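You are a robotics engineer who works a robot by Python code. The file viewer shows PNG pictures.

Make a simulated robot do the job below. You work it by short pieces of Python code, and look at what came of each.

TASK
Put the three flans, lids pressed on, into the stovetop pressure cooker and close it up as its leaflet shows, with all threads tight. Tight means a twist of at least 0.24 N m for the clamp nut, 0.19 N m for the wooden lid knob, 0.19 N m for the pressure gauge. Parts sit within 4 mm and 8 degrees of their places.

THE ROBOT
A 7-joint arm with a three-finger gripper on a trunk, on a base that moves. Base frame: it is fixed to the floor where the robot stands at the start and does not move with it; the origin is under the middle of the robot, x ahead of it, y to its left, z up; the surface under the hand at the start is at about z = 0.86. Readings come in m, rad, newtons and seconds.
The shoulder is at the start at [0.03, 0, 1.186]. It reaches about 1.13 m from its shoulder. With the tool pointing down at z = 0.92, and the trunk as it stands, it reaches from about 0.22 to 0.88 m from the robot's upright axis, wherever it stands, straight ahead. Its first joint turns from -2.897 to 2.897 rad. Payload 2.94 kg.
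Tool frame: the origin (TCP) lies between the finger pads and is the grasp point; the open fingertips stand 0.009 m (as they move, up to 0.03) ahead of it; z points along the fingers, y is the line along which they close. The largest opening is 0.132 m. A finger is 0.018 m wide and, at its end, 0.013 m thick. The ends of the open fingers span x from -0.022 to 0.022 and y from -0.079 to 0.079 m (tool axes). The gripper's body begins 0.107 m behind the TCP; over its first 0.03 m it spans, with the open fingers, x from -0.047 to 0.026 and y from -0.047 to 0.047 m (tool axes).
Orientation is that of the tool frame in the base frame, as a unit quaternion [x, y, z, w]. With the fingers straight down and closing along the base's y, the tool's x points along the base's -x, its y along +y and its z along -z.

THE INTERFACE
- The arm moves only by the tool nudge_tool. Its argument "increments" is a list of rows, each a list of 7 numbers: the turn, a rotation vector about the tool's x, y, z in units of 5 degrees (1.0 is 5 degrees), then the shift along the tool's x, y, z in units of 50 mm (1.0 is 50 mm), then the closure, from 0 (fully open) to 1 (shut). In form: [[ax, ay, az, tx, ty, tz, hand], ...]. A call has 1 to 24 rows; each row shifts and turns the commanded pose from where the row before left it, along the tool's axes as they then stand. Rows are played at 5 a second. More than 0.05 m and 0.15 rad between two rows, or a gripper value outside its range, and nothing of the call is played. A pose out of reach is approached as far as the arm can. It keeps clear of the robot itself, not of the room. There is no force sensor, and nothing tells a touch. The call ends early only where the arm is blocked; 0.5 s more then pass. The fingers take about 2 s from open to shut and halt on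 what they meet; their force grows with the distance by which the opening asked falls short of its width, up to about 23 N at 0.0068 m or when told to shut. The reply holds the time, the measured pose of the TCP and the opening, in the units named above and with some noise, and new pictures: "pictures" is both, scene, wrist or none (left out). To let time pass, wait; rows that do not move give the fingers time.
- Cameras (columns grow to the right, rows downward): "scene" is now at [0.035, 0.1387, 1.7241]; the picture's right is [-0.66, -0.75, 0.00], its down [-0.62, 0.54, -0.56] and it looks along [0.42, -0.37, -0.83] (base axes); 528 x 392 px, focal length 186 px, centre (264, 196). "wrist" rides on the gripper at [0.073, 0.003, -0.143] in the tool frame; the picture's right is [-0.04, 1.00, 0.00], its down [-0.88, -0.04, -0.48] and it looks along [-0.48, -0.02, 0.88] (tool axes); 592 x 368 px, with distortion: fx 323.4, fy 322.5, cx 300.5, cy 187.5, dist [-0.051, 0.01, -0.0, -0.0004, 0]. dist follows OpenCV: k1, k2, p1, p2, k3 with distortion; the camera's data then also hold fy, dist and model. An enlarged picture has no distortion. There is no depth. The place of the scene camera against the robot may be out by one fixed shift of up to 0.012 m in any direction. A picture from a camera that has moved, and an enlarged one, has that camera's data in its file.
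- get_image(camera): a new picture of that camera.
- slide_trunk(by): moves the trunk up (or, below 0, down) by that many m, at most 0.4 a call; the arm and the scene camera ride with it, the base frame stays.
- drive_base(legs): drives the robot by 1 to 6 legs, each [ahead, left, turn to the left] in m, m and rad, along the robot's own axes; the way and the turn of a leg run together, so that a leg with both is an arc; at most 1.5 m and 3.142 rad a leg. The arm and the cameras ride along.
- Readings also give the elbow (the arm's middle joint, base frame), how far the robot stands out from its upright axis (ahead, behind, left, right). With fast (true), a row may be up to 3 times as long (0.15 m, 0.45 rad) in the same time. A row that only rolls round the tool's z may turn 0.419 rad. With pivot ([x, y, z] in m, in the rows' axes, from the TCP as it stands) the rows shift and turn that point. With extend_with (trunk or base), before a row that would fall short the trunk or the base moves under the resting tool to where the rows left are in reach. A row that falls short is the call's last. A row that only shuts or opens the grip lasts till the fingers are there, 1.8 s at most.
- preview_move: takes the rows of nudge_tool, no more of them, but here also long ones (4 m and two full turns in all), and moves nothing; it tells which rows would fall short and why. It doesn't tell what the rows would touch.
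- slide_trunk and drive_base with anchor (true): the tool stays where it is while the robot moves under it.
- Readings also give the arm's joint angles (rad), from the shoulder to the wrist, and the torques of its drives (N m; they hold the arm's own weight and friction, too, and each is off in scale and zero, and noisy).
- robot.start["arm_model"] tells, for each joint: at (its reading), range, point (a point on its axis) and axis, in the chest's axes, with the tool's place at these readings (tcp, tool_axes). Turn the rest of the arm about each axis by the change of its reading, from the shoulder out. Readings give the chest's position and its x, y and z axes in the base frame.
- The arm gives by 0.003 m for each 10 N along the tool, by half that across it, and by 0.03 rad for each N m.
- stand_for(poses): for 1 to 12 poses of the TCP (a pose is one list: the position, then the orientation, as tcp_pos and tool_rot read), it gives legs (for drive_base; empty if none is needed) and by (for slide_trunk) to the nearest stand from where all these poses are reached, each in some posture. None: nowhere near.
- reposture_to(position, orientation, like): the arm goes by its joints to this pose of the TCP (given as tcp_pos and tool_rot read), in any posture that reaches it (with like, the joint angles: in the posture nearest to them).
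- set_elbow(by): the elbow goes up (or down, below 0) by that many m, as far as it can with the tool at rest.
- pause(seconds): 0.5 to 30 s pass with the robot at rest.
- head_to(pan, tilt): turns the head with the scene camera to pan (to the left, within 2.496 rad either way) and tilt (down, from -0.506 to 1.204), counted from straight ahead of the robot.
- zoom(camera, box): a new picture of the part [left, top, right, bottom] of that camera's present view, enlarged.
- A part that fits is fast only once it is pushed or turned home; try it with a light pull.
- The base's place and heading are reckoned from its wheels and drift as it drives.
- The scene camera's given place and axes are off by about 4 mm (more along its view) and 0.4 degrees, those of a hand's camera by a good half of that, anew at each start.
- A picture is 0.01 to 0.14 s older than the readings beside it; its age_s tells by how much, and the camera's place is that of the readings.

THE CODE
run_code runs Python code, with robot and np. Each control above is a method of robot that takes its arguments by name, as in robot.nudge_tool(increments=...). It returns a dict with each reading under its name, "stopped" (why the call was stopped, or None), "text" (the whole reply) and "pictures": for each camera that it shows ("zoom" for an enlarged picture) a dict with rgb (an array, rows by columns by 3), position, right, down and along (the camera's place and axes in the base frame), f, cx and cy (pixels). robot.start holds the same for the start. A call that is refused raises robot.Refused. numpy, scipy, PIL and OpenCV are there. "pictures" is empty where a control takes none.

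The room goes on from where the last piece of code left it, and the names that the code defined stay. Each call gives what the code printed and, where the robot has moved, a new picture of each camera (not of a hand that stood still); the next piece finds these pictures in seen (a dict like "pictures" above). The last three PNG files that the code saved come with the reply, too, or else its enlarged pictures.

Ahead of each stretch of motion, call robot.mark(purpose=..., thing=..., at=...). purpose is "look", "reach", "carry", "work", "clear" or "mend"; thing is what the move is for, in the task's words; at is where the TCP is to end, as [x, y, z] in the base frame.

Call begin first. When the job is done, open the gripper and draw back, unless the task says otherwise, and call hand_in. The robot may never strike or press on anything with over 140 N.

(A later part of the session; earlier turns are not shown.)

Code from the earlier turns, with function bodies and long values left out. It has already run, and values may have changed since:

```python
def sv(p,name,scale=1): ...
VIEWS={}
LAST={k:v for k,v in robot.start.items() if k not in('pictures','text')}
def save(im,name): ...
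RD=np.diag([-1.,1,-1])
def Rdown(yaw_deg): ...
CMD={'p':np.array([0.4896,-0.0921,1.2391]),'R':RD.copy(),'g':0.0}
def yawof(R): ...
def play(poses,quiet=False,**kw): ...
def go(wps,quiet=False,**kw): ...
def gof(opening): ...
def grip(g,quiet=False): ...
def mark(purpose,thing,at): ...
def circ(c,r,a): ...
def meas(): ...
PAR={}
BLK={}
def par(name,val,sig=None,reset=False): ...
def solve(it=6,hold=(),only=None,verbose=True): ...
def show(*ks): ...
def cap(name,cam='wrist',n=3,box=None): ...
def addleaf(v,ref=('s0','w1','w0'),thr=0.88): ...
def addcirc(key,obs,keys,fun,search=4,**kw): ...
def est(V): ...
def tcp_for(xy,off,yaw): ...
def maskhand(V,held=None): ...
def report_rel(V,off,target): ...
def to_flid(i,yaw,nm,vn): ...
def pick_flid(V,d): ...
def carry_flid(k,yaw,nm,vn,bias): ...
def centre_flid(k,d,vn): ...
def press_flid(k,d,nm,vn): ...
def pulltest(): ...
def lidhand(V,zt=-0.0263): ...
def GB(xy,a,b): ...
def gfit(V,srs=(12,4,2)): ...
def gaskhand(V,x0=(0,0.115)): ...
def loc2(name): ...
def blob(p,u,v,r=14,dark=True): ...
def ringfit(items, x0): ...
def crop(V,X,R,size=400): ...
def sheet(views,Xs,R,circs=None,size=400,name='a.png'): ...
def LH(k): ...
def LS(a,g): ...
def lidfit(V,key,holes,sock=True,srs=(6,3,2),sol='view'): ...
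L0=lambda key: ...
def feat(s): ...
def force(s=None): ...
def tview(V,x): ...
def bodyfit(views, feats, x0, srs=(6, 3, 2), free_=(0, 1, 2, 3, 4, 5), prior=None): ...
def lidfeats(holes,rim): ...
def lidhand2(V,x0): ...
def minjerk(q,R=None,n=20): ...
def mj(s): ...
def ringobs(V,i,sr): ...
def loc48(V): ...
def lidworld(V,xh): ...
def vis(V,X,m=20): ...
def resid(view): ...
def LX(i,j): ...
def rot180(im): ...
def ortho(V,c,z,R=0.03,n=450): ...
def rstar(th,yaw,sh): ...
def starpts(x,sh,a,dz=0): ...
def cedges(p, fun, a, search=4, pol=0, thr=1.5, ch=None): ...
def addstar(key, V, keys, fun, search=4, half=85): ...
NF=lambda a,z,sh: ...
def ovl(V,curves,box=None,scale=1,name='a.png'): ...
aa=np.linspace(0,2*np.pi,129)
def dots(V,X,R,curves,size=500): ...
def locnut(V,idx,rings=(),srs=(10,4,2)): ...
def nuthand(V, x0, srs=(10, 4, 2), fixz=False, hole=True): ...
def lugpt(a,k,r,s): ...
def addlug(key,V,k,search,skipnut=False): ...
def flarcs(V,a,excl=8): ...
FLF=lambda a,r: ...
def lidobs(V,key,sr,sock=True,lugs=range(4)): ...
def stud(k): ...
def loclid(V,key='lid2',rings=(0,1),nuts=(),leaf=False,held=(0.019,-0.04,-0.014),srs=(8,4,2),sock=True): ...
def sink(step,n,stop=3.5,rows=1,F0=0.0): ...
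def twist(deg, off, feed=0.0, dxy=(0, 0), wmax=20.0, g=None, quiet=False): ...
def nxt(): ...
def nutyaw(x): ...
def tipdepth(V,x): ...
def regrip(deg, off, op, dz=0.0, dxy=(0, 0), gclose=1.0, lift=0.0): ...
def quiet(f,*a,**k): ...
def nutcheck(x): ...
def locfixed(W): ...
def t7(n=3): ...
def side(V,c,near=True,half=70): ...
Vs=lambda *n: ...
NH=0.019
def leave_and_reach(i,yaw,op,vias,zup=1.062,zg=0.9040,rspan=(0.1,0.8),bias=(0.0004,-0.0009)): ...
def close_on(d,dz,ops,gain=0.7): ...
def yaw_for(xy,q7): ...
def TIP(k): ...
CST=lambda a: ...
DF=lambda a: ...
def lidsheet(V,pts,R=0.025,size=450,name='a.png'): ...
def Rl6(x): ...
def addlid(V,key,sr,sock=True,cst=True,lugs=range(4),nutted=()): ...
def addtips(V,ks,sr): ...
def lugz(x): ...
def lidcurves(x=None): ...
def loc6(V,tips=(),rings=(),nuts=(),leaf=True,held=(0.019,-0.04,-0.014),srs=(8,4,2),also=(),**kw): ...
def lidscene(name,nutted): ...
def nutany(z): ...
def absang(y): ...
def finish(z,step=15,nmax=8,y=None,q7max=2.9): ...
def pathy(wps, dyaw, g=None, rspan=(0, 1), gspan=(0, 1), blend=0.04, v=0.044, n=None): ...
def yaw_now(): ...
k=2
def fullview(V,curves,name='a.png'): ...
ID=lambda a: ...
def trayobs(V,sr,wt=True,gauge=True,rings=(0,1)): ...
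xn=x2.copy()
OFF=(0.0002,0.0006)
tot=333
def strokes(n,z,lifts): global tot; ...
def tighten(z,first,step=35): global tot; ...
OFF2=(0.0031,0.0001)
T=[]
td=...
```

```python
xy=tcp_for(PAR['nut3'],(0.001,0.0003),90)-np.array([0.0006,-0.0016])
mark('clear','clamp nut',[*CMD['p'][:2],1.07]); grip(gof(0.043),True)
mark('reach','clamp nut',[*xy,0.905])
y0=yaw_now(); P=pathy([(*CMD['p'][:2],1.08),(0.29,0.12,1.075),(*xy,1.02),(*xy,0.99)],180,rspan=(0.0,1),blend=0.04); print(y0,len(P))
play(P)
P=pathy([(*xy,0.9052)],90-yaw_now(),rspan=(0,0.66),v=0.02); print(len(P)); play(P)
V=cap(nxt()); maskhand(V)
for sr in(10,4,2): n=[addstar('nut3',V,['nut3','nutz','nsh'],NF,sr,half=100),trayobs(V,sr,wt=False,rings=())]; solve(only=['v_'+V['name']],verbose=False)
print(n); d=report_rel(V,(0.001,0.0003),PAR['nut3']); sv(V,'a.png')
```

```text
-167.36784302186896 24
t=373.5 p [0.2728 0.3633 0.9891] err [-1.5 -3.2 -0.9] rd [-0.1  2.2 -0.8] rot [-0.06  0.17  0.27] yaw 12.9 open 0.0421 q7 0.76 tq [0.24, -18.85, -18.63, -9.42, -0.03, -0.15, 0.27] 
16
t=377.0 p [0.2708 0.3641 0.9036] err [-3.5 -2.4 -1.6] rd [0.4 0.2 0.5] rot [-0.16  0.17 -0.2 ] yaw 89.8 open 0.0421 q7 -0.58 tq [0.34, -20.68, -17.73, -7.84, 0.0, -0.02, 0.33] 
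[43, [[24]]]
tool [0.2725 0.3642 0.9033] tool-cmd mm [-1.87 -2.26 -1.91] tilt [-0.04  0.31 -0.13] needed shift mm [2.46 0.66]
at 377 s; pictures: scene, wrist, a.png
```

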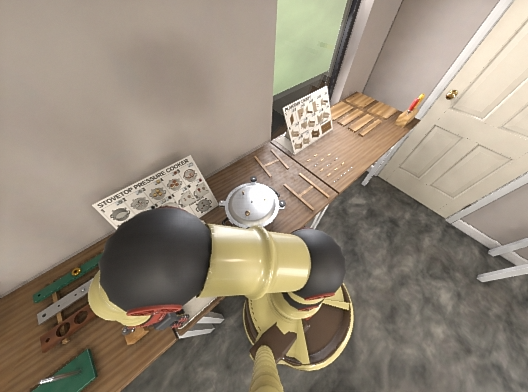

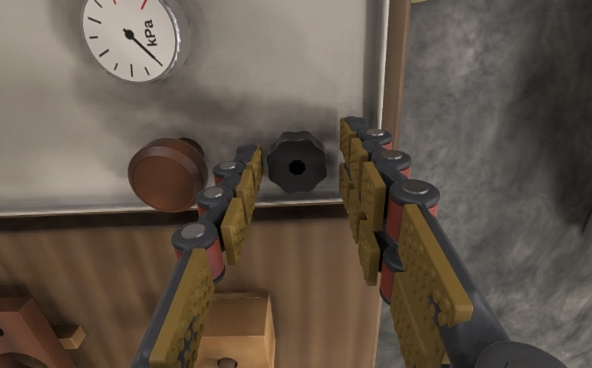

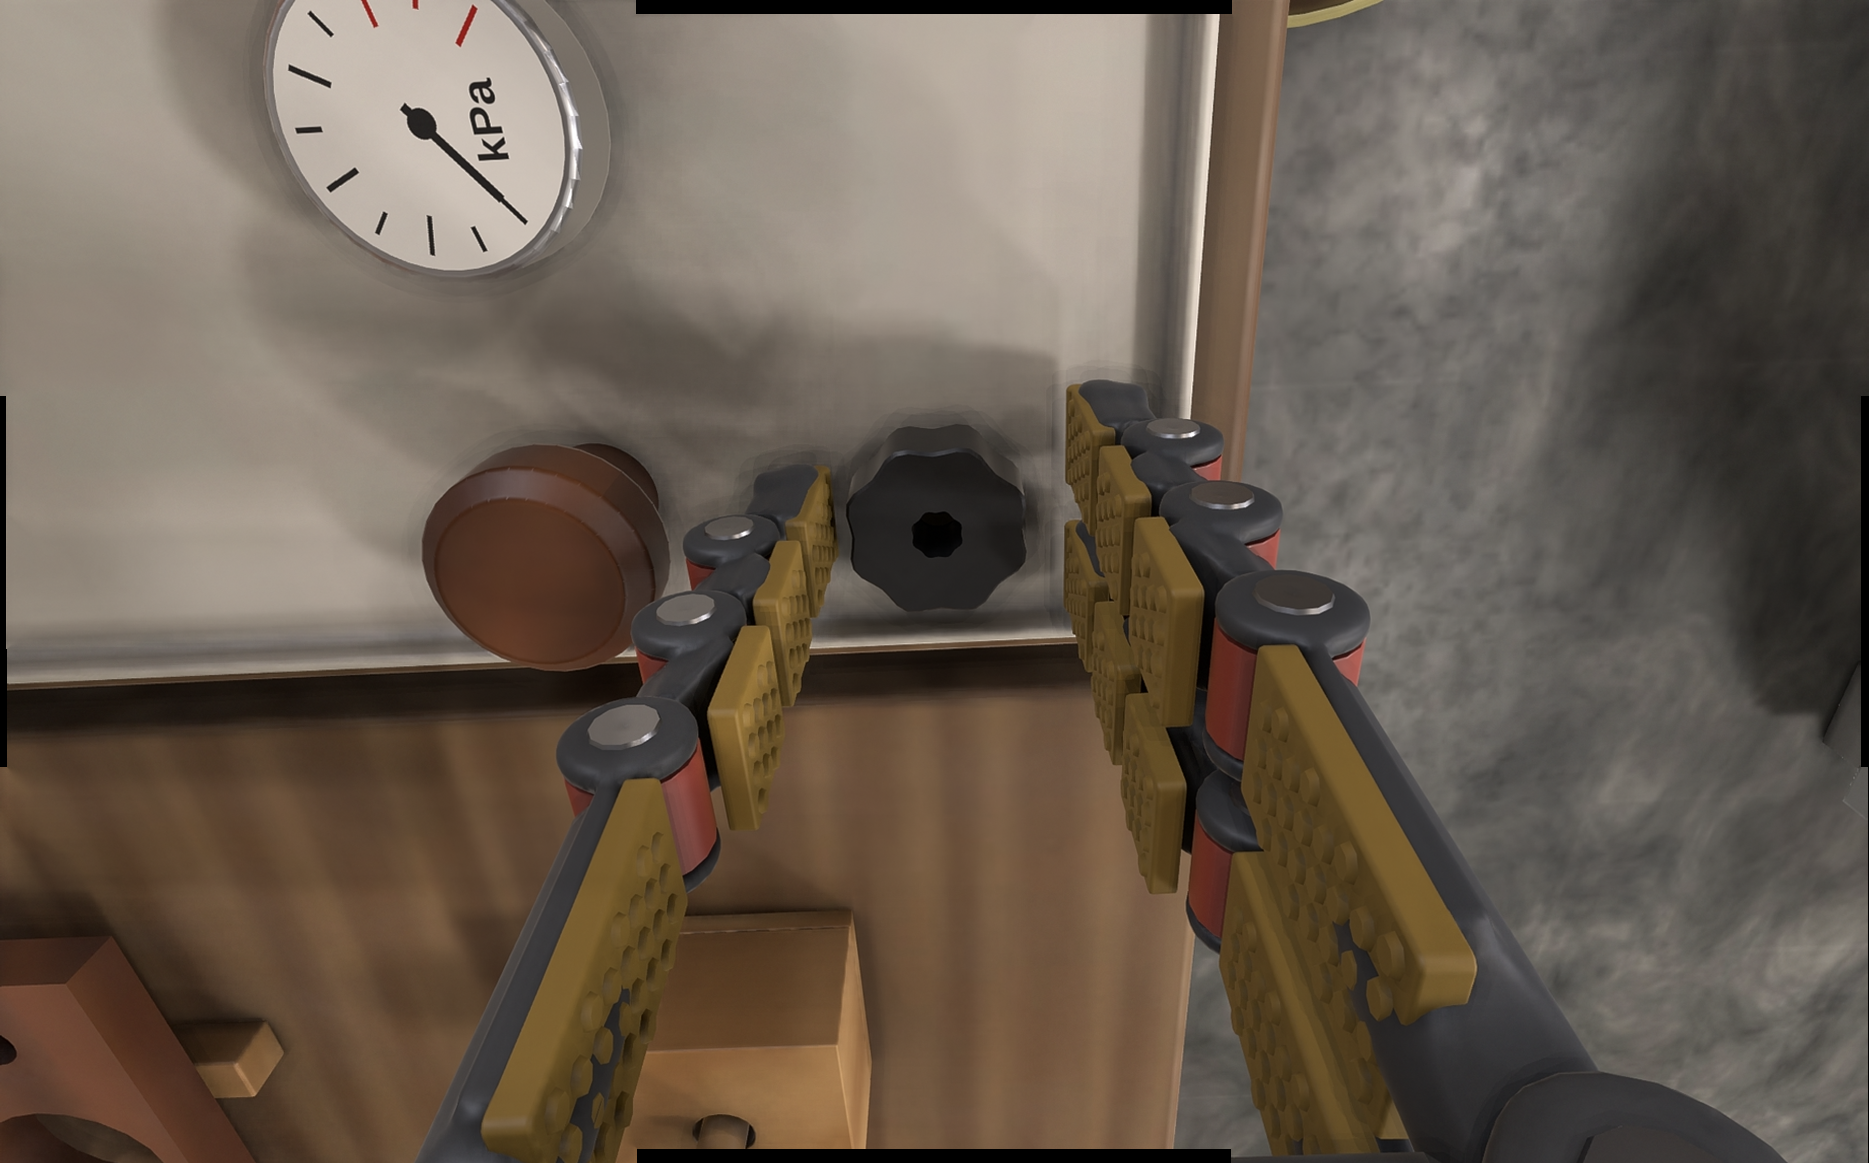

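```python
close_on(d,0.001,(0.038,0.035))
V=cap(nxt()); maskhand(V)
for sr in(10,4,2): trayobs(V,sr,wt=False,rings=()); solve(only=['v_'+V['name']],verbose=False)
pt,_=est(V); xn=nuthand(V,[0.001,0.0005,PAR['nutz'][0]-pt[2],0],fixz=True)
k=0; yaw=yaw_for(stud(k),-2.87); xy=tcp_for(stud(k),xn,yaw)-np.array([0.0005,-0.0017]); zt=stud(k)[2]-xn[2]+NH; print(yaw,xy,zt)
if 0.030<LAST['opening']<0.034 and abs(xn[0]-0.001)<0.002:
    mark('carry','clamp nut',[*xy,zt-0.013])
    go([(*CMD['p'][:2],0.985),(0.42,0.14,1.075),(*xy,1.078),(*xy,zt+0.0065)],R=Rdown(yaw),rspan=(0.15,0.88),blend=0.04,v=0.042)
    V=cap(nxt()); maskhand(V,(0.019,-0.04,-0.014)); x2=nuthand(V,xn,srs=(6,3,2),fixz=True)
fullview(V,lidcurves())
```

```text
t=378.2 p [0.2735 0.3656 0.9051] err [-2.6 -1.4 -1.1] rd [-0.3  0.9  0.5] rot [ 0.18 -0.1   0.2 ] yaw 90.2 open 0.0326 q7 -0.59 tq [0.63, -20.49, -17.55, -7.69, 0.12, 0.18, 0.19] 
nut in hand mm [  0.87   0.77 -18.79] yaw -0.2 42 37 24 med 0.20
162.30238791342347 [ 0.5178 -0.0171] 1.05168696735469
t=381.8 p [ 0.5119 -0.0182  1.0563] err [-6.  -1.1 -1.9] rd [1.9 1.3 0.1] rot [-0.14  0.27 -0.05] yaw 162.3 open 0.0326 q7 -2.87 tq [0.38, -19.85, -19.57, -11.9, -0.11, -0.02, 0.26] 
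nut in hand mm [  0.85   0.84 -18.79] yaw -0.3 31 29 37 med 0.17
at 382 s; pictures: scene, wrist, a.png
```

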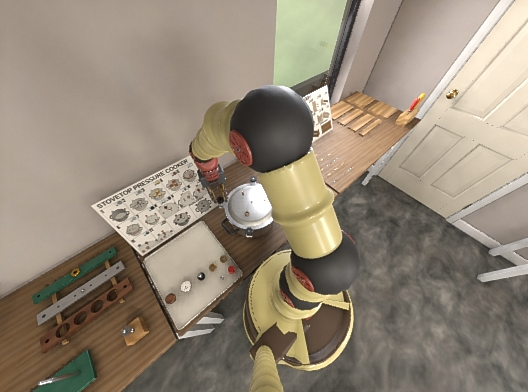

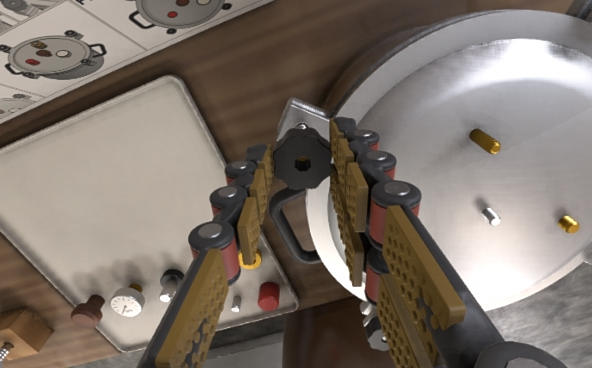

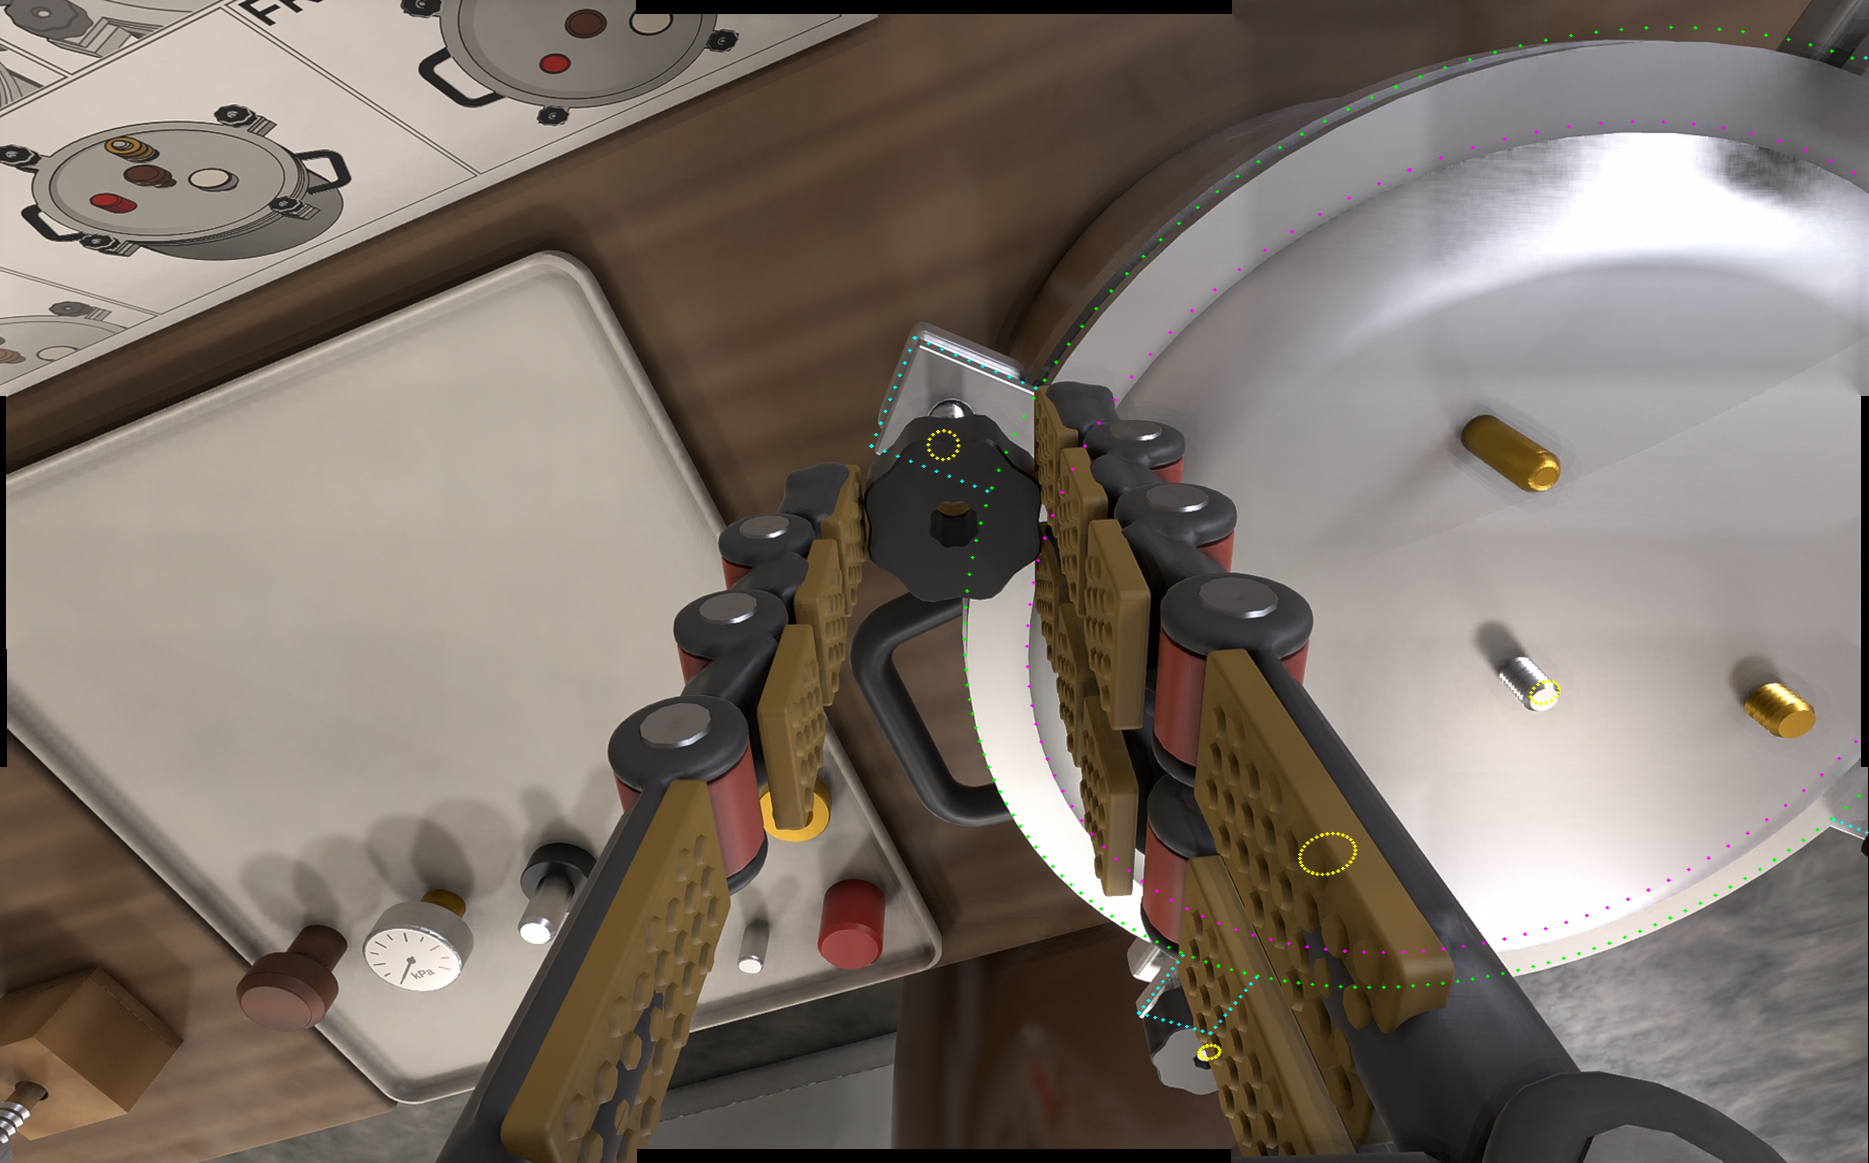

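```python
print(LAST['robot x, y, heading'],LAST['chest position'],LAST['trunk travel left (down, up)'],force())
print(addleaf(V['name'],thr=0.85)); solve(only=['v_'+V['name']],verbose=False); show('v_'+V['name'])
LK='lid8'; par(LK,[0.4201,-0.124,0.9956,np.radians(1.9),0,0],[0.002,0.002,0.001,0.01,0.003,0.003],reset=True)
W=cap('s19','scene',6,[88,150,300,335]); addleaf('s19'); solve(only=['v_s19'],verbose=False)
for sr in(10,5,3,2):
    m=trayobs(V,min(sr,5),rings=()); n=addlid(V,LK,sr,nutted=(1,2,3)); n2=addlid(W,LK,max(2,sr/3),cst=False,nutted=(0,1,2,3)); t2=trayobs(W,2); t=[addcirc('tip%d'%j,[W],['pot2','tips2'],TIP(j),2,step=15) for j in(1,2)]
    for kk in [kk for kk in BLK if kk[0].startswith('tip') and kk[1]=='s17']: del BLK[kk]
    solve(only=['v_'+V['name'],LK,'v_s19','pot2','tips2'],verbose=False)
print(m,n,n2,t); show('v_'+V['name'],'v_s19',LK,'pot2'); print(np.degrees(PAR[LK][3:]),np.degrees(PAR['tips2'][2]),lugz(PAR[LK]))
print([(k_,round(float(np.median(np.abs(r))),2)) for k_,r in resid(V['name']) if not k_.startswith('lf')])
hole=PAR[LK][:3]+Rl6(PAR[LK])@lugpt(np.zeros(4),0,0.1417,0)[0]; s2=np.array(TIP(0)(PAR['pot2'],PAR['tips2'])[:3]); print(stud(0),s2,hole)
d=report_rel(V,x2,s2); print('over tip',(est(V)[0][2]+xn[2]-NH-stud(k)[2])*1e3)
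a=aa[::4]; q=crop(V,hole,0.022,900); fullview(q,lidcurves()[2:3]+[circ(hole,0.005,a),circ([s2[0],s2[1],hole[2]],0.004,a),circ([stud(0)[0],stud(0)[1],hole[2]],0.004,a)])
```

```text
[0.0008, 0.0019, 0.005] [0.0044, -0.0004, 1.1883] [-0.25, 0.29] [-0.0674  0.3928  0.2639]
10
v_w84 [-0.74 -1.19 -0.99] [ 0.065 -0.08   0.031] sd [0.28 0.34 0.32] [0.058 0.048 0.043]
[[0], [0]] {'fl': 30, 'foot': 25, 'cst': 21, 'e0': 6} {'fl': 43, 'foot': 40, 'sock': 30} [[24], [0]]
v_w84 [-0.6  -0.98 -1.21] [ 0.087 -0.073  0.028] sd [0.18 0.27 0.16] [0.045 0.028 0.035]
v_s19 [ 0.25 -0.   -0.57] [ 0.004 -0.009  0.002] sd [0.37 0.48 0.22] [0.027 0.024 0.014]
lid8 [ 0.4199 -0.1235  0.9954  0.0352 -0.0008 -0.002 ] sd mm [0.14 0.11 0.25 2.51 0.79 0.88]
pot2 [ 0.4206 -0.1226] sd mm [1.12 1.2 ]
[ 2.0178 -0.0464 -0.1128] 2.031460382104996 [-0.11 -0.5  -0.33  0.06]
[('lidfl', 0.39), ('lidfoot', 0.72), ('lidcst', 0.54), ('lide0', 1.18)]
[ 0.5173 -0.0193  1.0139] [ 0.5172 -0.019   1.0139] [ 0.5165 -0.0198  0.9955]
tool [ 0.5137 -0.018   1.0567] tool-cmd mm [-4.13 -0.91 -1.45] tilt [-0.13  0.17 -0.11] needed shift mm [ 4.63 -0.34]
over tip 5.049177726950793
at 382 s; pictures: a.png
```

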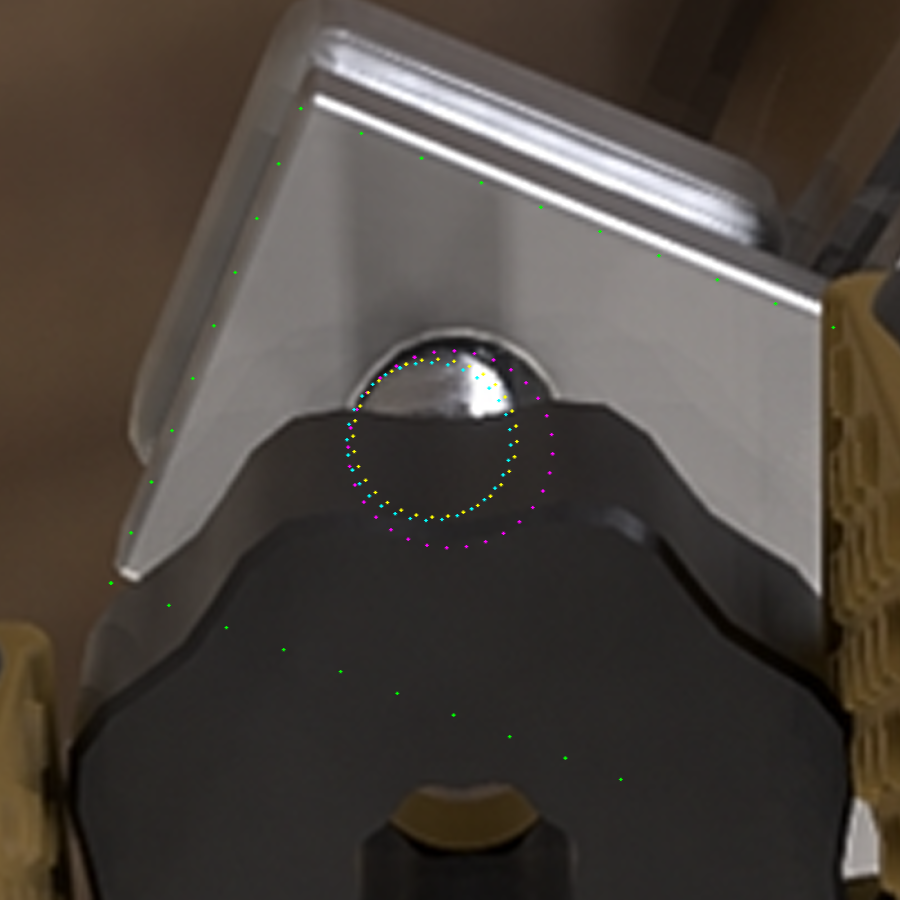

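```python
xn=x2.copy(); S0=np.array([0.5176,-0.0192,1.0139]); PAR[LK][3]=np.radians(1.75)
play(minjerk(CMD['p']+np.array([0.0022,-0.0003,-0.003]),None,n=3)); print(force())
V=cap(nxt()); loc6(V,nutted=(1,2,3),sock=False); d=report_rel(V,xn,S0); h=est(V)[0][2]+xn[2]-NH-S0[2]; print('over tip',h*1e3)
hole=PAR[LK][:3]+Rl6(PAR[LK])@lugpt(np.zeros(4),0,0.1417,0)[0]
q=crop(V,hole,0.022,700); fullview(q,lidcurves()[2:3]+[circ(hole,0.005,a),circ([S0[0],S0[1],hole[2]],0.004,a)])
```

```text
t=382.8 p [ 0.518  -0.0191  1.052 ] err [-2.  -1.7 -3.2] rd [-0.1  2.6  0.4] rot [-0.05  0.35 -0.11] yaw 162.2 open 0.0326 q7 -2.87 tq [1.36, -20.89, -19.12, -11.0, -0.17, -0.03, 0.24] 
[0.246  1.0362 1.0621]
 loc 11 [] {'fl': 28, 'foot': 22, 'cst': 11} v [-0.51  0.41 -0.41] sd [0.1  0.14 0.04] med 0.48
tool [ 0.5182 -0.0186  1.0525] tool-cmd mm [-1.82 -1.13 -2.73] tilt [-0.06  0.28 -0.12] needed shift mm [ 0.53 -0.09]
over tip 0.7728217726019615
at 383 s; pictures: scene, wrist, a.png
```

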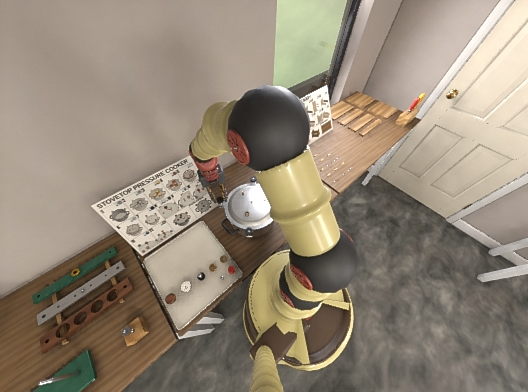

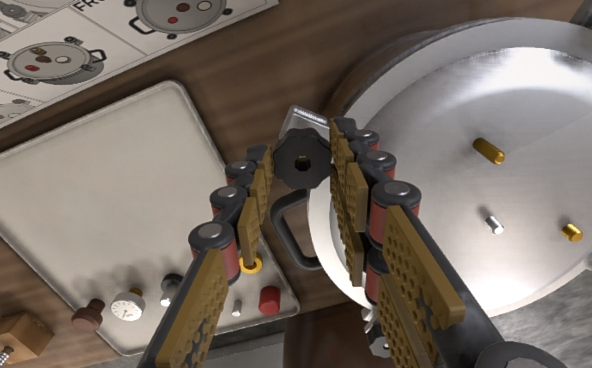

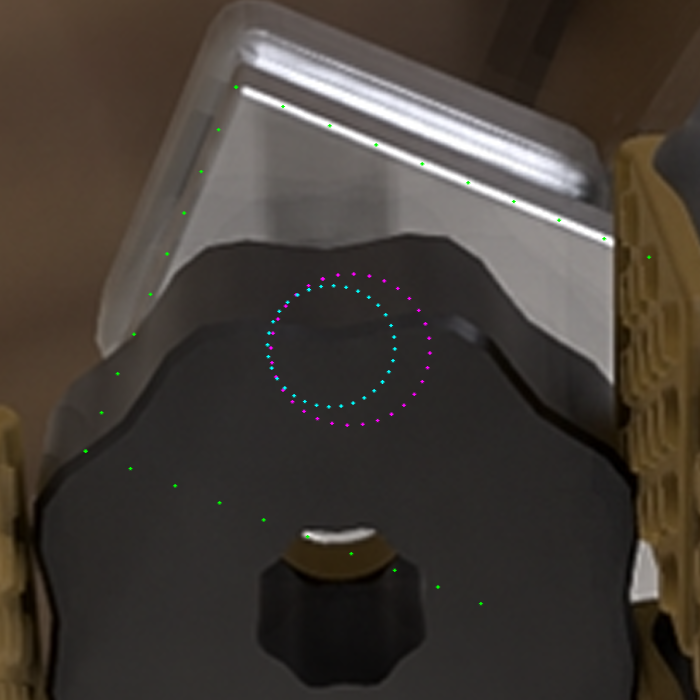

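```python
play(minjerk(CMD['p']+np.array([0,0,-0.0055]),None,n=3)); F=force(); print(F)
if F[2]<3.5:
    play(minjerk(CMD['p']+[-F[0]*-0.0001,F[1]*0.0001,-0.0085],None,n=4)); F=force(); print(F); y,td=nutcheck(xn)
    if np.linalg.norm(F[:2])<8 and F[2]<8:
        mark('work','clamp nut',[*S0[:2],1.034]); OFF=(0.0006,0.0006)
        r=twist(331,OFF,feed=0.0012+max(0,(4-F[2]))*0.0003,dxy=(F[0]*0.00013,F[1]*0.00013),wmax=23); tot=331; y,td=nutcheck(xn)
sv(VIEWS['tmp'],'a.png',2)
```

```text
t=383.5 p [ 0.5196 -0.0189  1.0475] err [-0.5 -1.5 -2.2] rd [-1.8  1.7 -0.6] rot [-0.11  0.37 -0.06] yaw 162.2 open 0.0326 q7 -2.87 tq [-0.2, -21.36, -19.59, -11.64, 0.19, -0.2, 0.18] 
[-0.5354 -1.0903  0.3842]
t=384.5 p [ 0.519  -0.0193  1.0397] err [-1.  -1.8 -1.5] rd [-1.2  1.7 -0.4] rot [-0.07  0.34 -0.1 ] yaw 162.2 open 0.0326 q7 -2.87 tq [1.3, -19.88, -20.02, -11.62, 0.03, -0.15, 0.2] 
[-0.5377  0.2212  0.5792]
     nut in hand [0.82 0.9 ] yaw -0.3 tip depth 5.62
  t 388.1 yaw -168.7 q7 2.90 lag 0.20 z cmd 1.0390 meas 1.0372 open 0.0326 F [-2.2 -1.3 -2.2] t7 -0.00
     nut in hand [0.67 0.93] yaw 0.0 tip depth 5.2
at 388 s; pictures: scene, wrist, a.png
```

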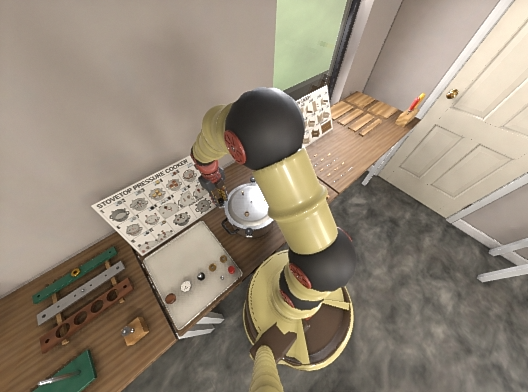

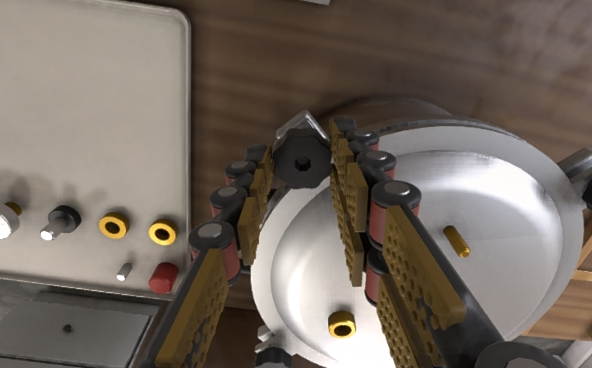

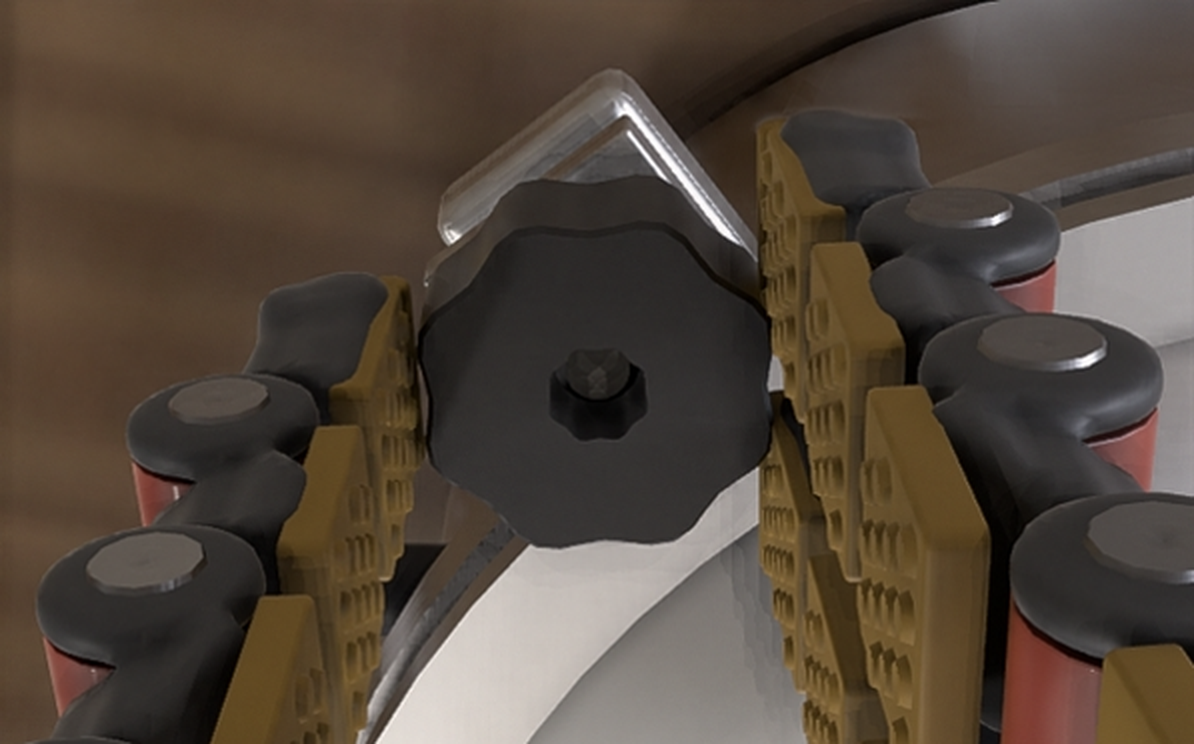

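```python
for i in range(3):
    regrip(330,OFF,0.040,dz=(-0.0008,0,0)[i],dxy=(-0.0003,-0.0002) if i==0 else (0,0))
    r=twist(330,OFF,feed=0.00115,wmax=23); tot+=330; y,td=nutany(-0.0186)
    if r['joint torques'][6]-0.241>0.2 or r['stopped']: break
print(tot); sv(VIEWS['tmp'],'a.png',2)
```

```text
regrip t 393.6 yaw 161.3 q7 -2.86 open 0.0328 F [-1.7 -2.1  1.1] t7 -0.02 
  t 397.2 yaw -168.7 q7 2.91 lag -0.09 z cmd 1.0370 meas 1.0352 open 0.0328 F [ 1.9 -2.4 -1.2] t7 -0.05
     nut in hand [1.8  0.13] yaw -15.6 abs 40.7 tip depth 4.13 score 70
  regrip t 402.3 yaw 161.3 q7 -2.85 open 0.0328 F [-1.3 -3.9  0. ] t7 -0.13 
  t 405.9 yaw -168.7 q7 2.90 lag -0.03 z cmd 1.0359 meas 1.0347 open 0.0315 F [ 2.1 -0.2  1.1] t7 -0.01
     nut in hand [2.15 0.2 ] yaw 19.8 abs 31.1 tip depth 2.95 score 69
  regrip t 411.0 yaw 161.3 q7 -2.85 open 0.0327 F [ 0.2 -0.4  0.3] t7 -0.00 
  t 414.6 yaw -168.7 q7 2.90 lag 0.14 z cmd 1.0347 meas 1.0331 open 0.0327 F [-3.5 -0.7  0.9] t7 0.06
     nut in hand [0.23 0.94] yaw 0.4 abs 11.7 tip depth 1.72 score 65
1321
at 415 s; pictures: scene, wrist, a.png
```

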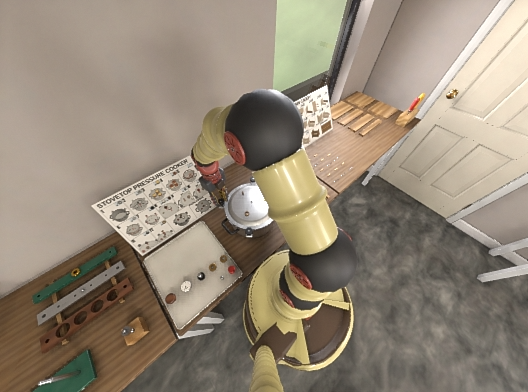

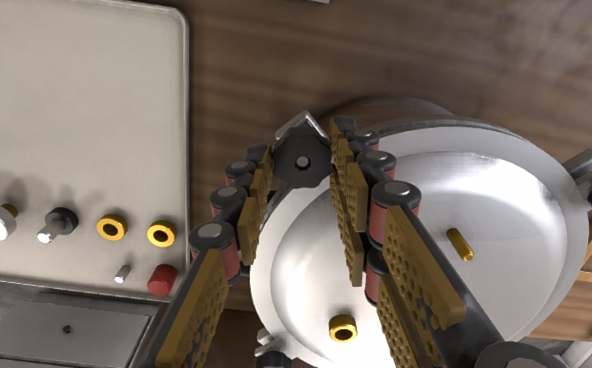

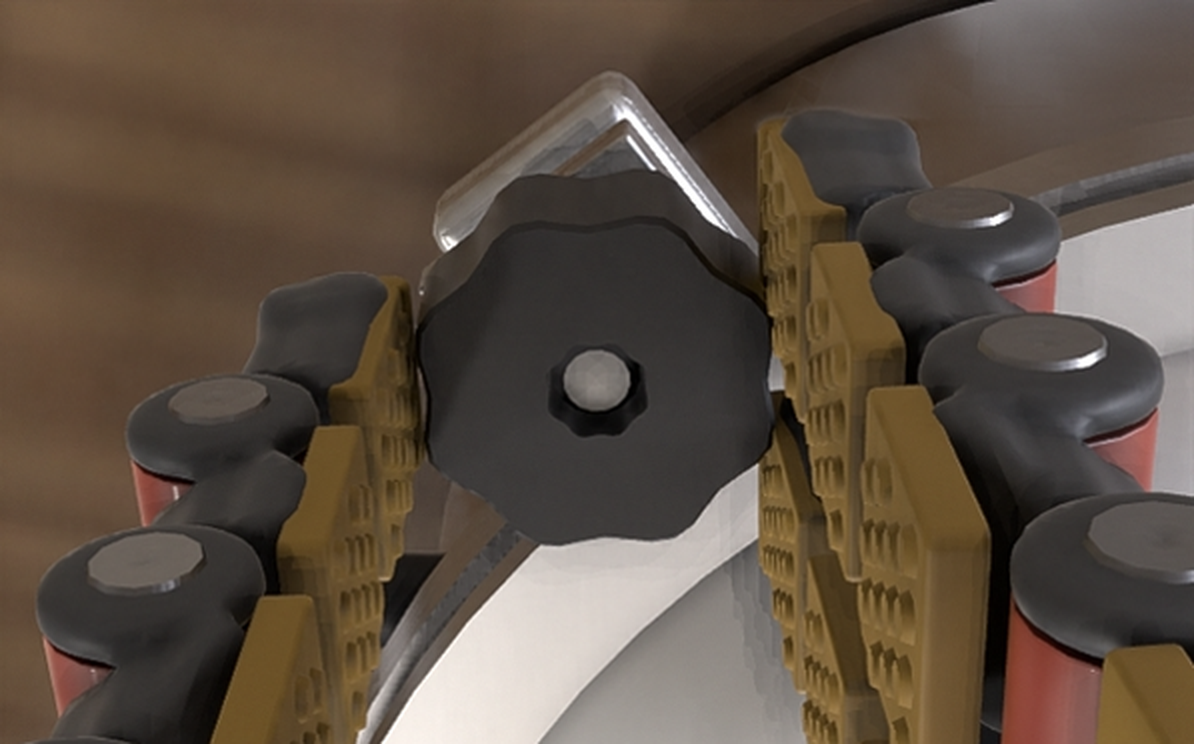

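```python
OFF2=(0.0029,0.0001)
regrip(294.4,OFF,0.042,dz=0.0006,dxy=(0.0004,-0.0022)); y,td=nutany(-0.0187)
def drive(first,step,nmax=8,z=-0.0187):
    T=[]
    for i in range(nmax):
        deg=first if i==0 else step
        if LAST['joint angles'][6]+np.radians(deg)>2.9: print('wrist at its end'); break
        F=force(); r=twist(deg,OFF2,feed=0.00125*deg/360,dxy=np.clip(F[:2],-6,6)*0.0001*(np.linalg.norm(F[:2])>3)); y,td=nutany(z); T.append(r['joint torques'][6]-0.241); ph=np.degrees(y[3])%45
        if T[-1]>0.47 or (len(T)>1 and np.mean(T[-2:])>0.4) or not 17<ph<25: break
    return y,T
y,T=drive(70,18); sv(VIEWS['tmp'],'a.png',2)
```

```text
regrip t 419.3 yaw 125.7 q7 -2.24 open 0.0314 F [2.7 0.6 1.8] t7 0.08 
     nut in hand [2.61 0.2 ] yaw 20.4 abs 11.1 tip depth 1.75 score 56
  t 420.7 yaw 55.7 q7 -1.01 lag 0.07 z cmd 1.0351 meas 1.0331 open 0.0314 F [ 4.7 -0.9 -1.4] t7 -0.05
     nut in hand [2.5  0.24] yaw 20.4 abs 31.1 tip depth 1.28 score 55
  t 421.6 yaw 37.7 q7 -0.70 lag 0.32 z cmd 1.0350 meas 1.0332 open 0.0314 F [ 2.3 -1.7 -0.7] t7 0.15
     nut in hand [2.62 0.18] yaw 20.2 abs 12.9 tip depth 1.47 score 57
  t 422.5 yaw 19.7 q7 -0.39 lag 0.26 z cmd 1.0349 meas 1.0331 open 0.0314 F [ 2.7 -0.1  1.6] t7 0.11
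     nut in hand [2.6 0.2] yaw 20.7 abs 40.4 tip depth 1.33 score 76
  t 423.6 yaw 1.7 q7 -0.08 lag 0.45 z cmd 1.0349 meas 1.0334 open 0.0314 F [ 2.5 -1.2  1.9] t7 0.17
     nut in hand [2.57 0.21] yaw 20.6 abs 22.3 tip depth 1.23 score 67
  t 424.6 yaw -16.3 q7 0.24 lag 0.24 z cmd 1.0348 meas 1.0337 open 0.0314 F [ 3.3 -3.6  1.3] t7 0.14
     nut in hand [2.53 0.22] yaw 20.7 abs 4.4 tip depth 1.07 score 56
  t 425.5 yaw -34.3 q7 0.56 lag 0.37 z cmd 1.0348 meas 1.0340 open 0.0314 F [ 2.4 -2.   1.9] t7 0.33
     nut in hand [2.59 0.22] yaw 21.1 abs 31.8 tip depth 1.1 score 59
  t 426.4 yaw -52.3 q7 0.87 lag 0.77 z cmd 1.0347 meas 1.0336 open 0.0314 F [-0.4 -1.   2.3] t7 0.26
     nut in hand [2.68 0.2 ] yaw 21.4 abs 14.1 tip depth 1.16 score 58
  t 427.3 yaw -70.3 q7 1.19 lag 0.63 z cmd 1.0346 meas 1.0334 open 0.0314 F [-1.6 -1.3  3.5] t7 0.22
     nut in hand [2.83 0.2 ] yaw 21.3 abs 41.0 tip depth 1.25 score 67
at 427 s; pictures: scene, wrist, a.png
```

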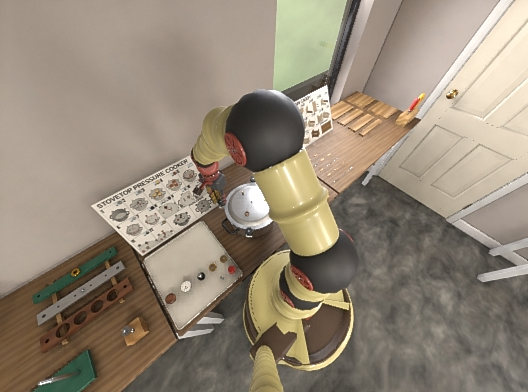

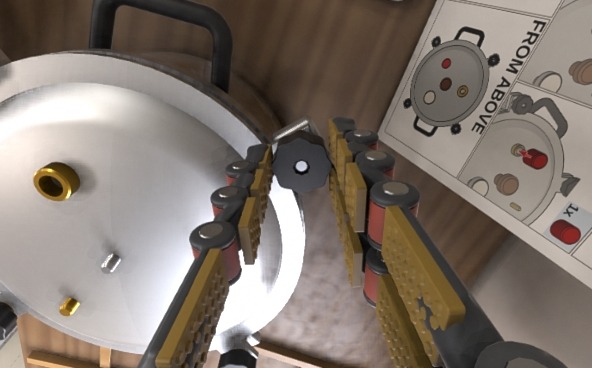

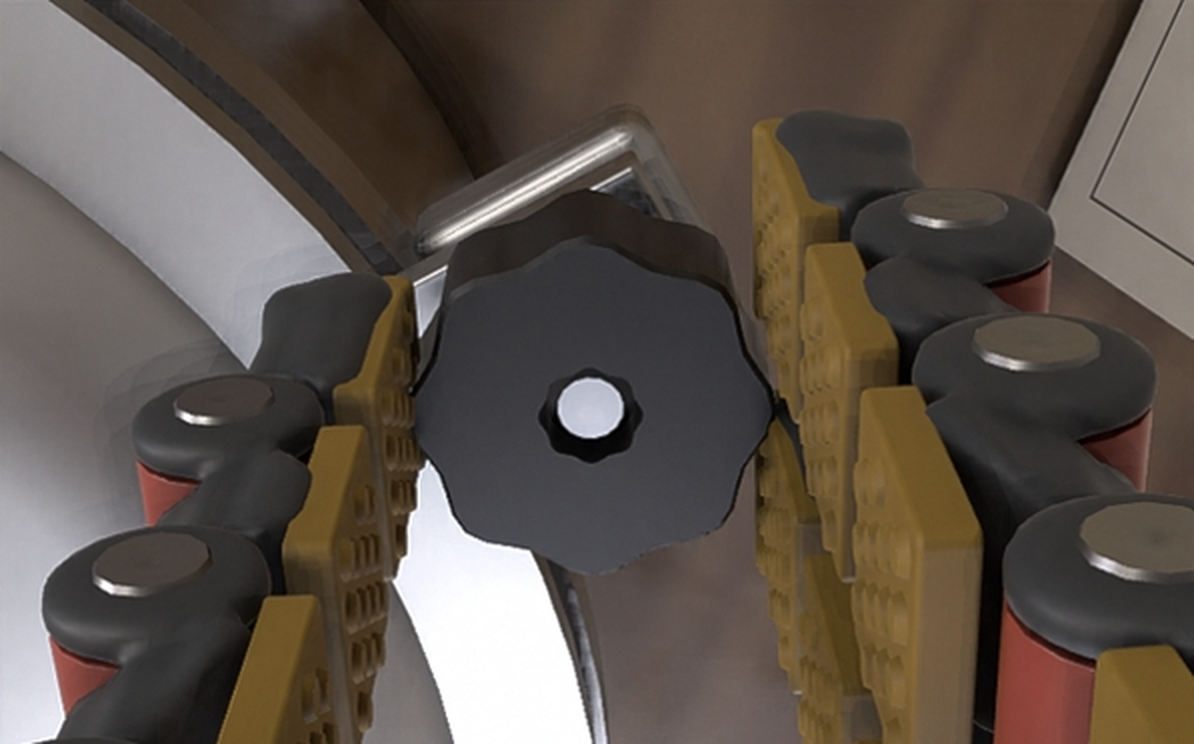

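```python
y,T=drive(40,15,nmax=4); sv(VIEWS['tmp'],'a.png',2)
```

```text
t 428.5 yaw -110.3 q7 1.88 lag 0.90 z cmd 1.0345 meas 1.0330 open 0.0314 F [-1.  -0.7  2. ] t7 0.42
     nut in hand [3.01 0.13] yaw 22.3 abs 2.0 tip depth 1.04 score 65
  t 429.3 yaw -125.3 q7 2.13 lag 1.15 z cmd 1.0344 meas 1.0327 open 0.0316 F [-2.6 -0.3 -0.9] t7 0.48
     nut in hand [3.15 0.11] yaw -21.9 abs 32.8 tip depth 1.02 score 76
at 429 s; pictures: scene, wrist, a.png
```

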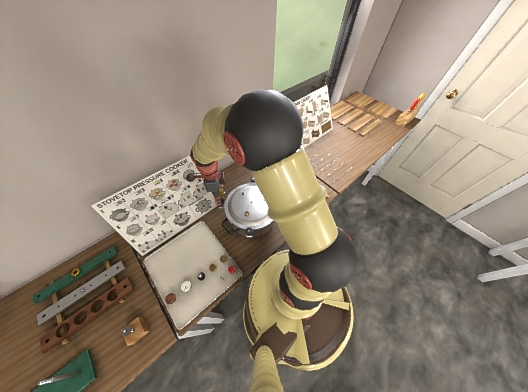

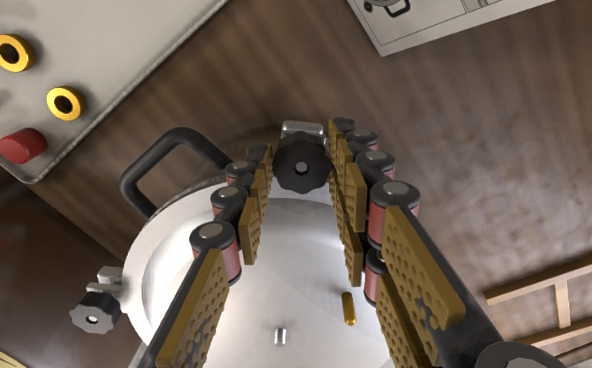

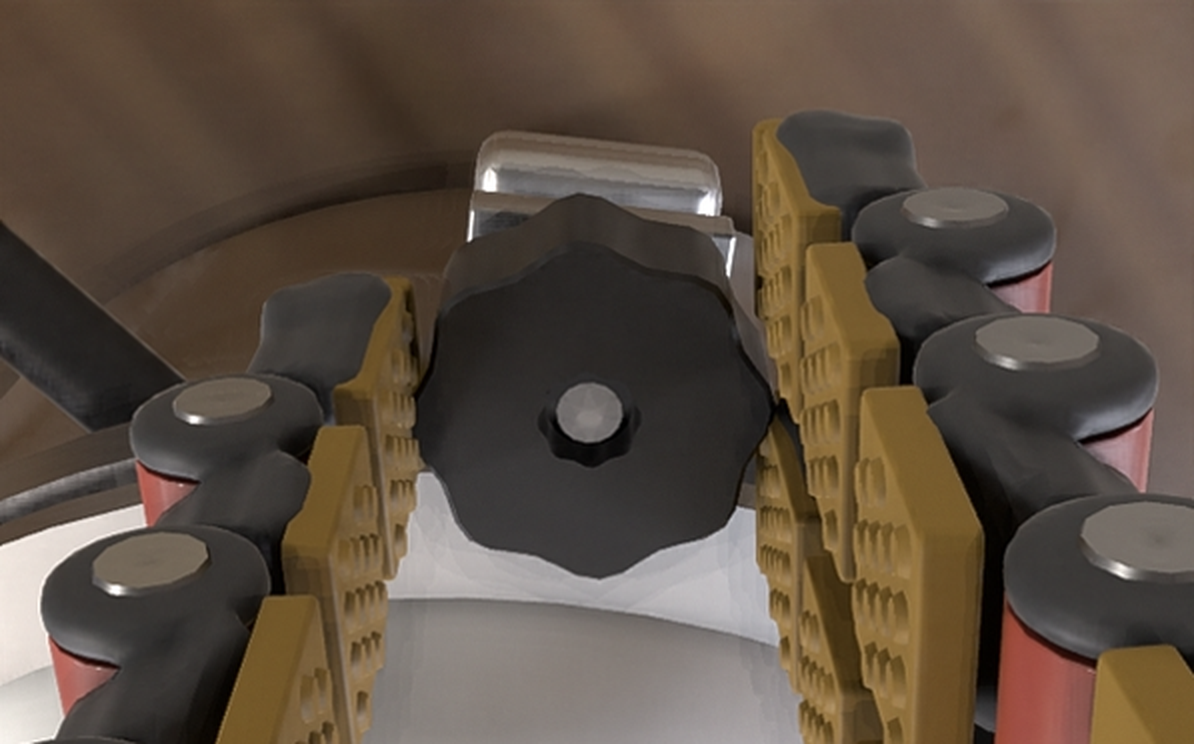

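```python
def hover_nut(k,yaw,vias=()):
    xy=tcp_for(stud(k),(0.0027,0.0002),yaw)-np.array([0.0,-0.0014])
    mark('clear','clamp nut',[*CMD['p'][:2],1.07]); grip(gof(0.044),True)
    mark('reach','clamp nut',[*xy,1.034])
    play(pathy([(*CMD['p'][:2],1.078),*vias,(*xy,1.078),(*xy,1.048)],yaw-yaw_now(),rspan=(0.05,0.9),blend=0.03,v=0.034))
    V=cap(nxt()); z=1.0150-(meas()[0][2]+LAST['tcp_pos'][2])/2-0.0005
    p,R=meas(); c=(R@RD).T@(np.array([*stud(k)[:2],1.015])-p)
    y=nuthand(V,[c[0],c[1],z,np.radians(21)],srs=(16,8,3,2)); d=(R@RD@np.array([y[0]-0.0027,y[1]-0.0002,0]))[:2]; print('shift',np.round(d*1e3,2))
    save(dots(nuthand.H,y[:3],0.04,[starpts(y,PAR['nsh'],aa[::2]),starpts(y,PAR['nhole'],aa[::4]),starpts(y,PAR['nsh'],aa[::2],-0.013)],800),'a.png')
    return y,d
y,d=hover_nut(3,-58.4)
```

```text
t=433.6 p [ 0.5227 -0.2145  1.0452] err [-0.7  1.4 -2.8] rd [-1.3 -0.8  1.5] rot [-0.21  0.09  0.06] yaw -58.3 open 0.0437 q7 0.61 tq [0.06, -23.52, -20.06, -11.98, 0.05, -0.02, 0.19] 
nut in hand mm [  5.41  -0.67 -31.35] yaw 21.0 42 44 37 med 0.23
shift [ 0.68 -2.76]
at 434 s; pictures: scene, wrist, a.png
```

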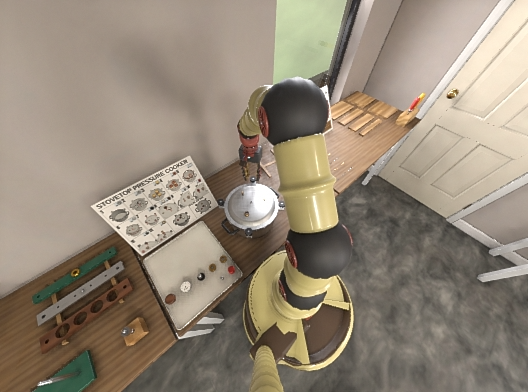

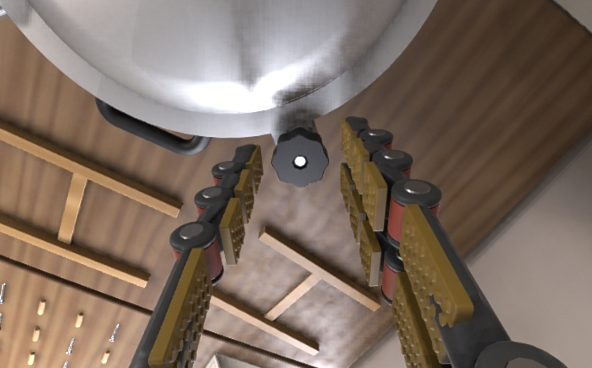

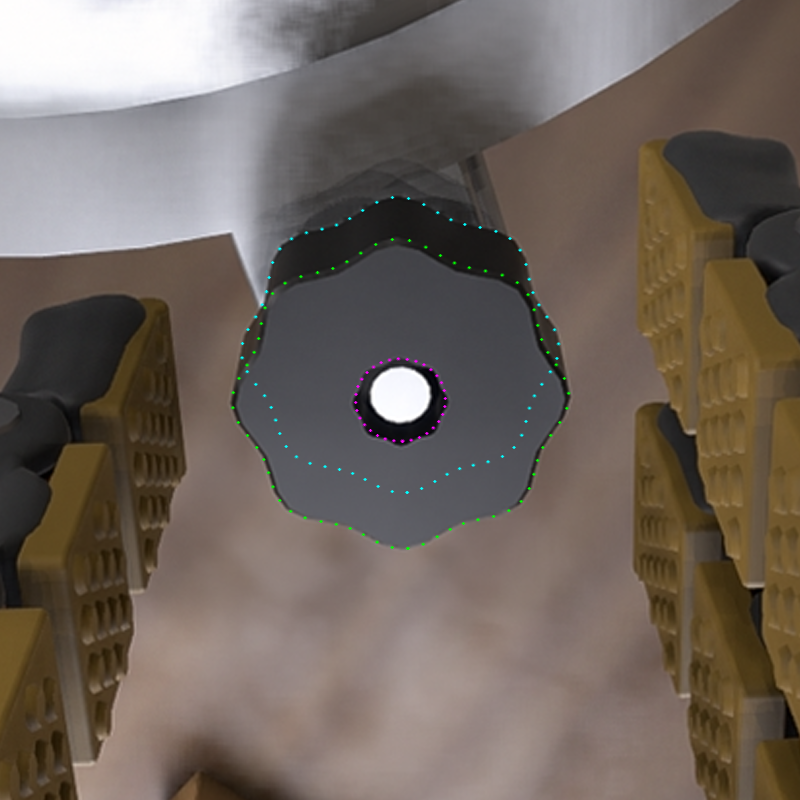

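```python
def try_nut(y,d,gain=0.55):
    p=CMD['p']+np.array([d[0]*gain,d[1]*gain,y[2]+0.0187-0.0005]); P=minjerk(p,None,n=4); P[-1]=(p,CMD['R'],gof(0.040)); play(P+[(p,CMD['R'],1.0)]); print(force())
    y,td=nutany(-0.0187); mark('work','clamp nut',list(CMD['p'])); a0=absang(y); ph=np.degrees(y[3])%45
    for i in range(8):
        F=force(); deg=min(12,max(3,24.3-ph)) if i==0 else (2.5 if da<1.5 else 14)
        r=twist(deg,OFF2,feed=0.00125*deg/360,dxy=np.clip(F[:2],-6,6)*0.00012*(np.linalg.norm(F[:2])>3)); y,td=nutany(-0.0187); ph=np.degrees(y[3])%45
        a=absang(y); da=(a0-a+10)%45-10; a0=a; lag=(yawof(meas()[1])-yawof(CMD['R'])+180)%360-180; T=r['joint torques'][6]-0.241
        if (T+np.radians(lag)/0.03)/2>0.44 or ph>26: break
    sv(VIEWS['tmp'],'a.png',2)
try_nut(y,d)
```

```text
t=435.3 p [ 0.5236 -0.2176  1.0332] err [-0.2 -0.2 -1.6] rd [-1.1  1.2 -0.7] rot [-0.02  0.28  0.1 ] yaw -58.3 open 0.0309 q7 0.60 tq [0.88, -22.62, -21.56, -12.3, -0.09, -0.46, 0.39] 
[-1.3756  1.1462  1.0821]
     nut in hand [3.61 0.17] yaw 21.1 abs 7.7 tip depth 1.31 score 75
  t 436.0 yaw -61.6 q7 0.64 lag 1.11 z cmd 1.0348 meas 1.0325 open 0.0315 F [ 0.1  0.9 -1.2] t7 0.61
     nut in hand [3.64 0.12] yaw -22.2 abs 6.3 tip depth 1.34 score 74
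at 436 s; pictures: scene, wrist, a.png
```

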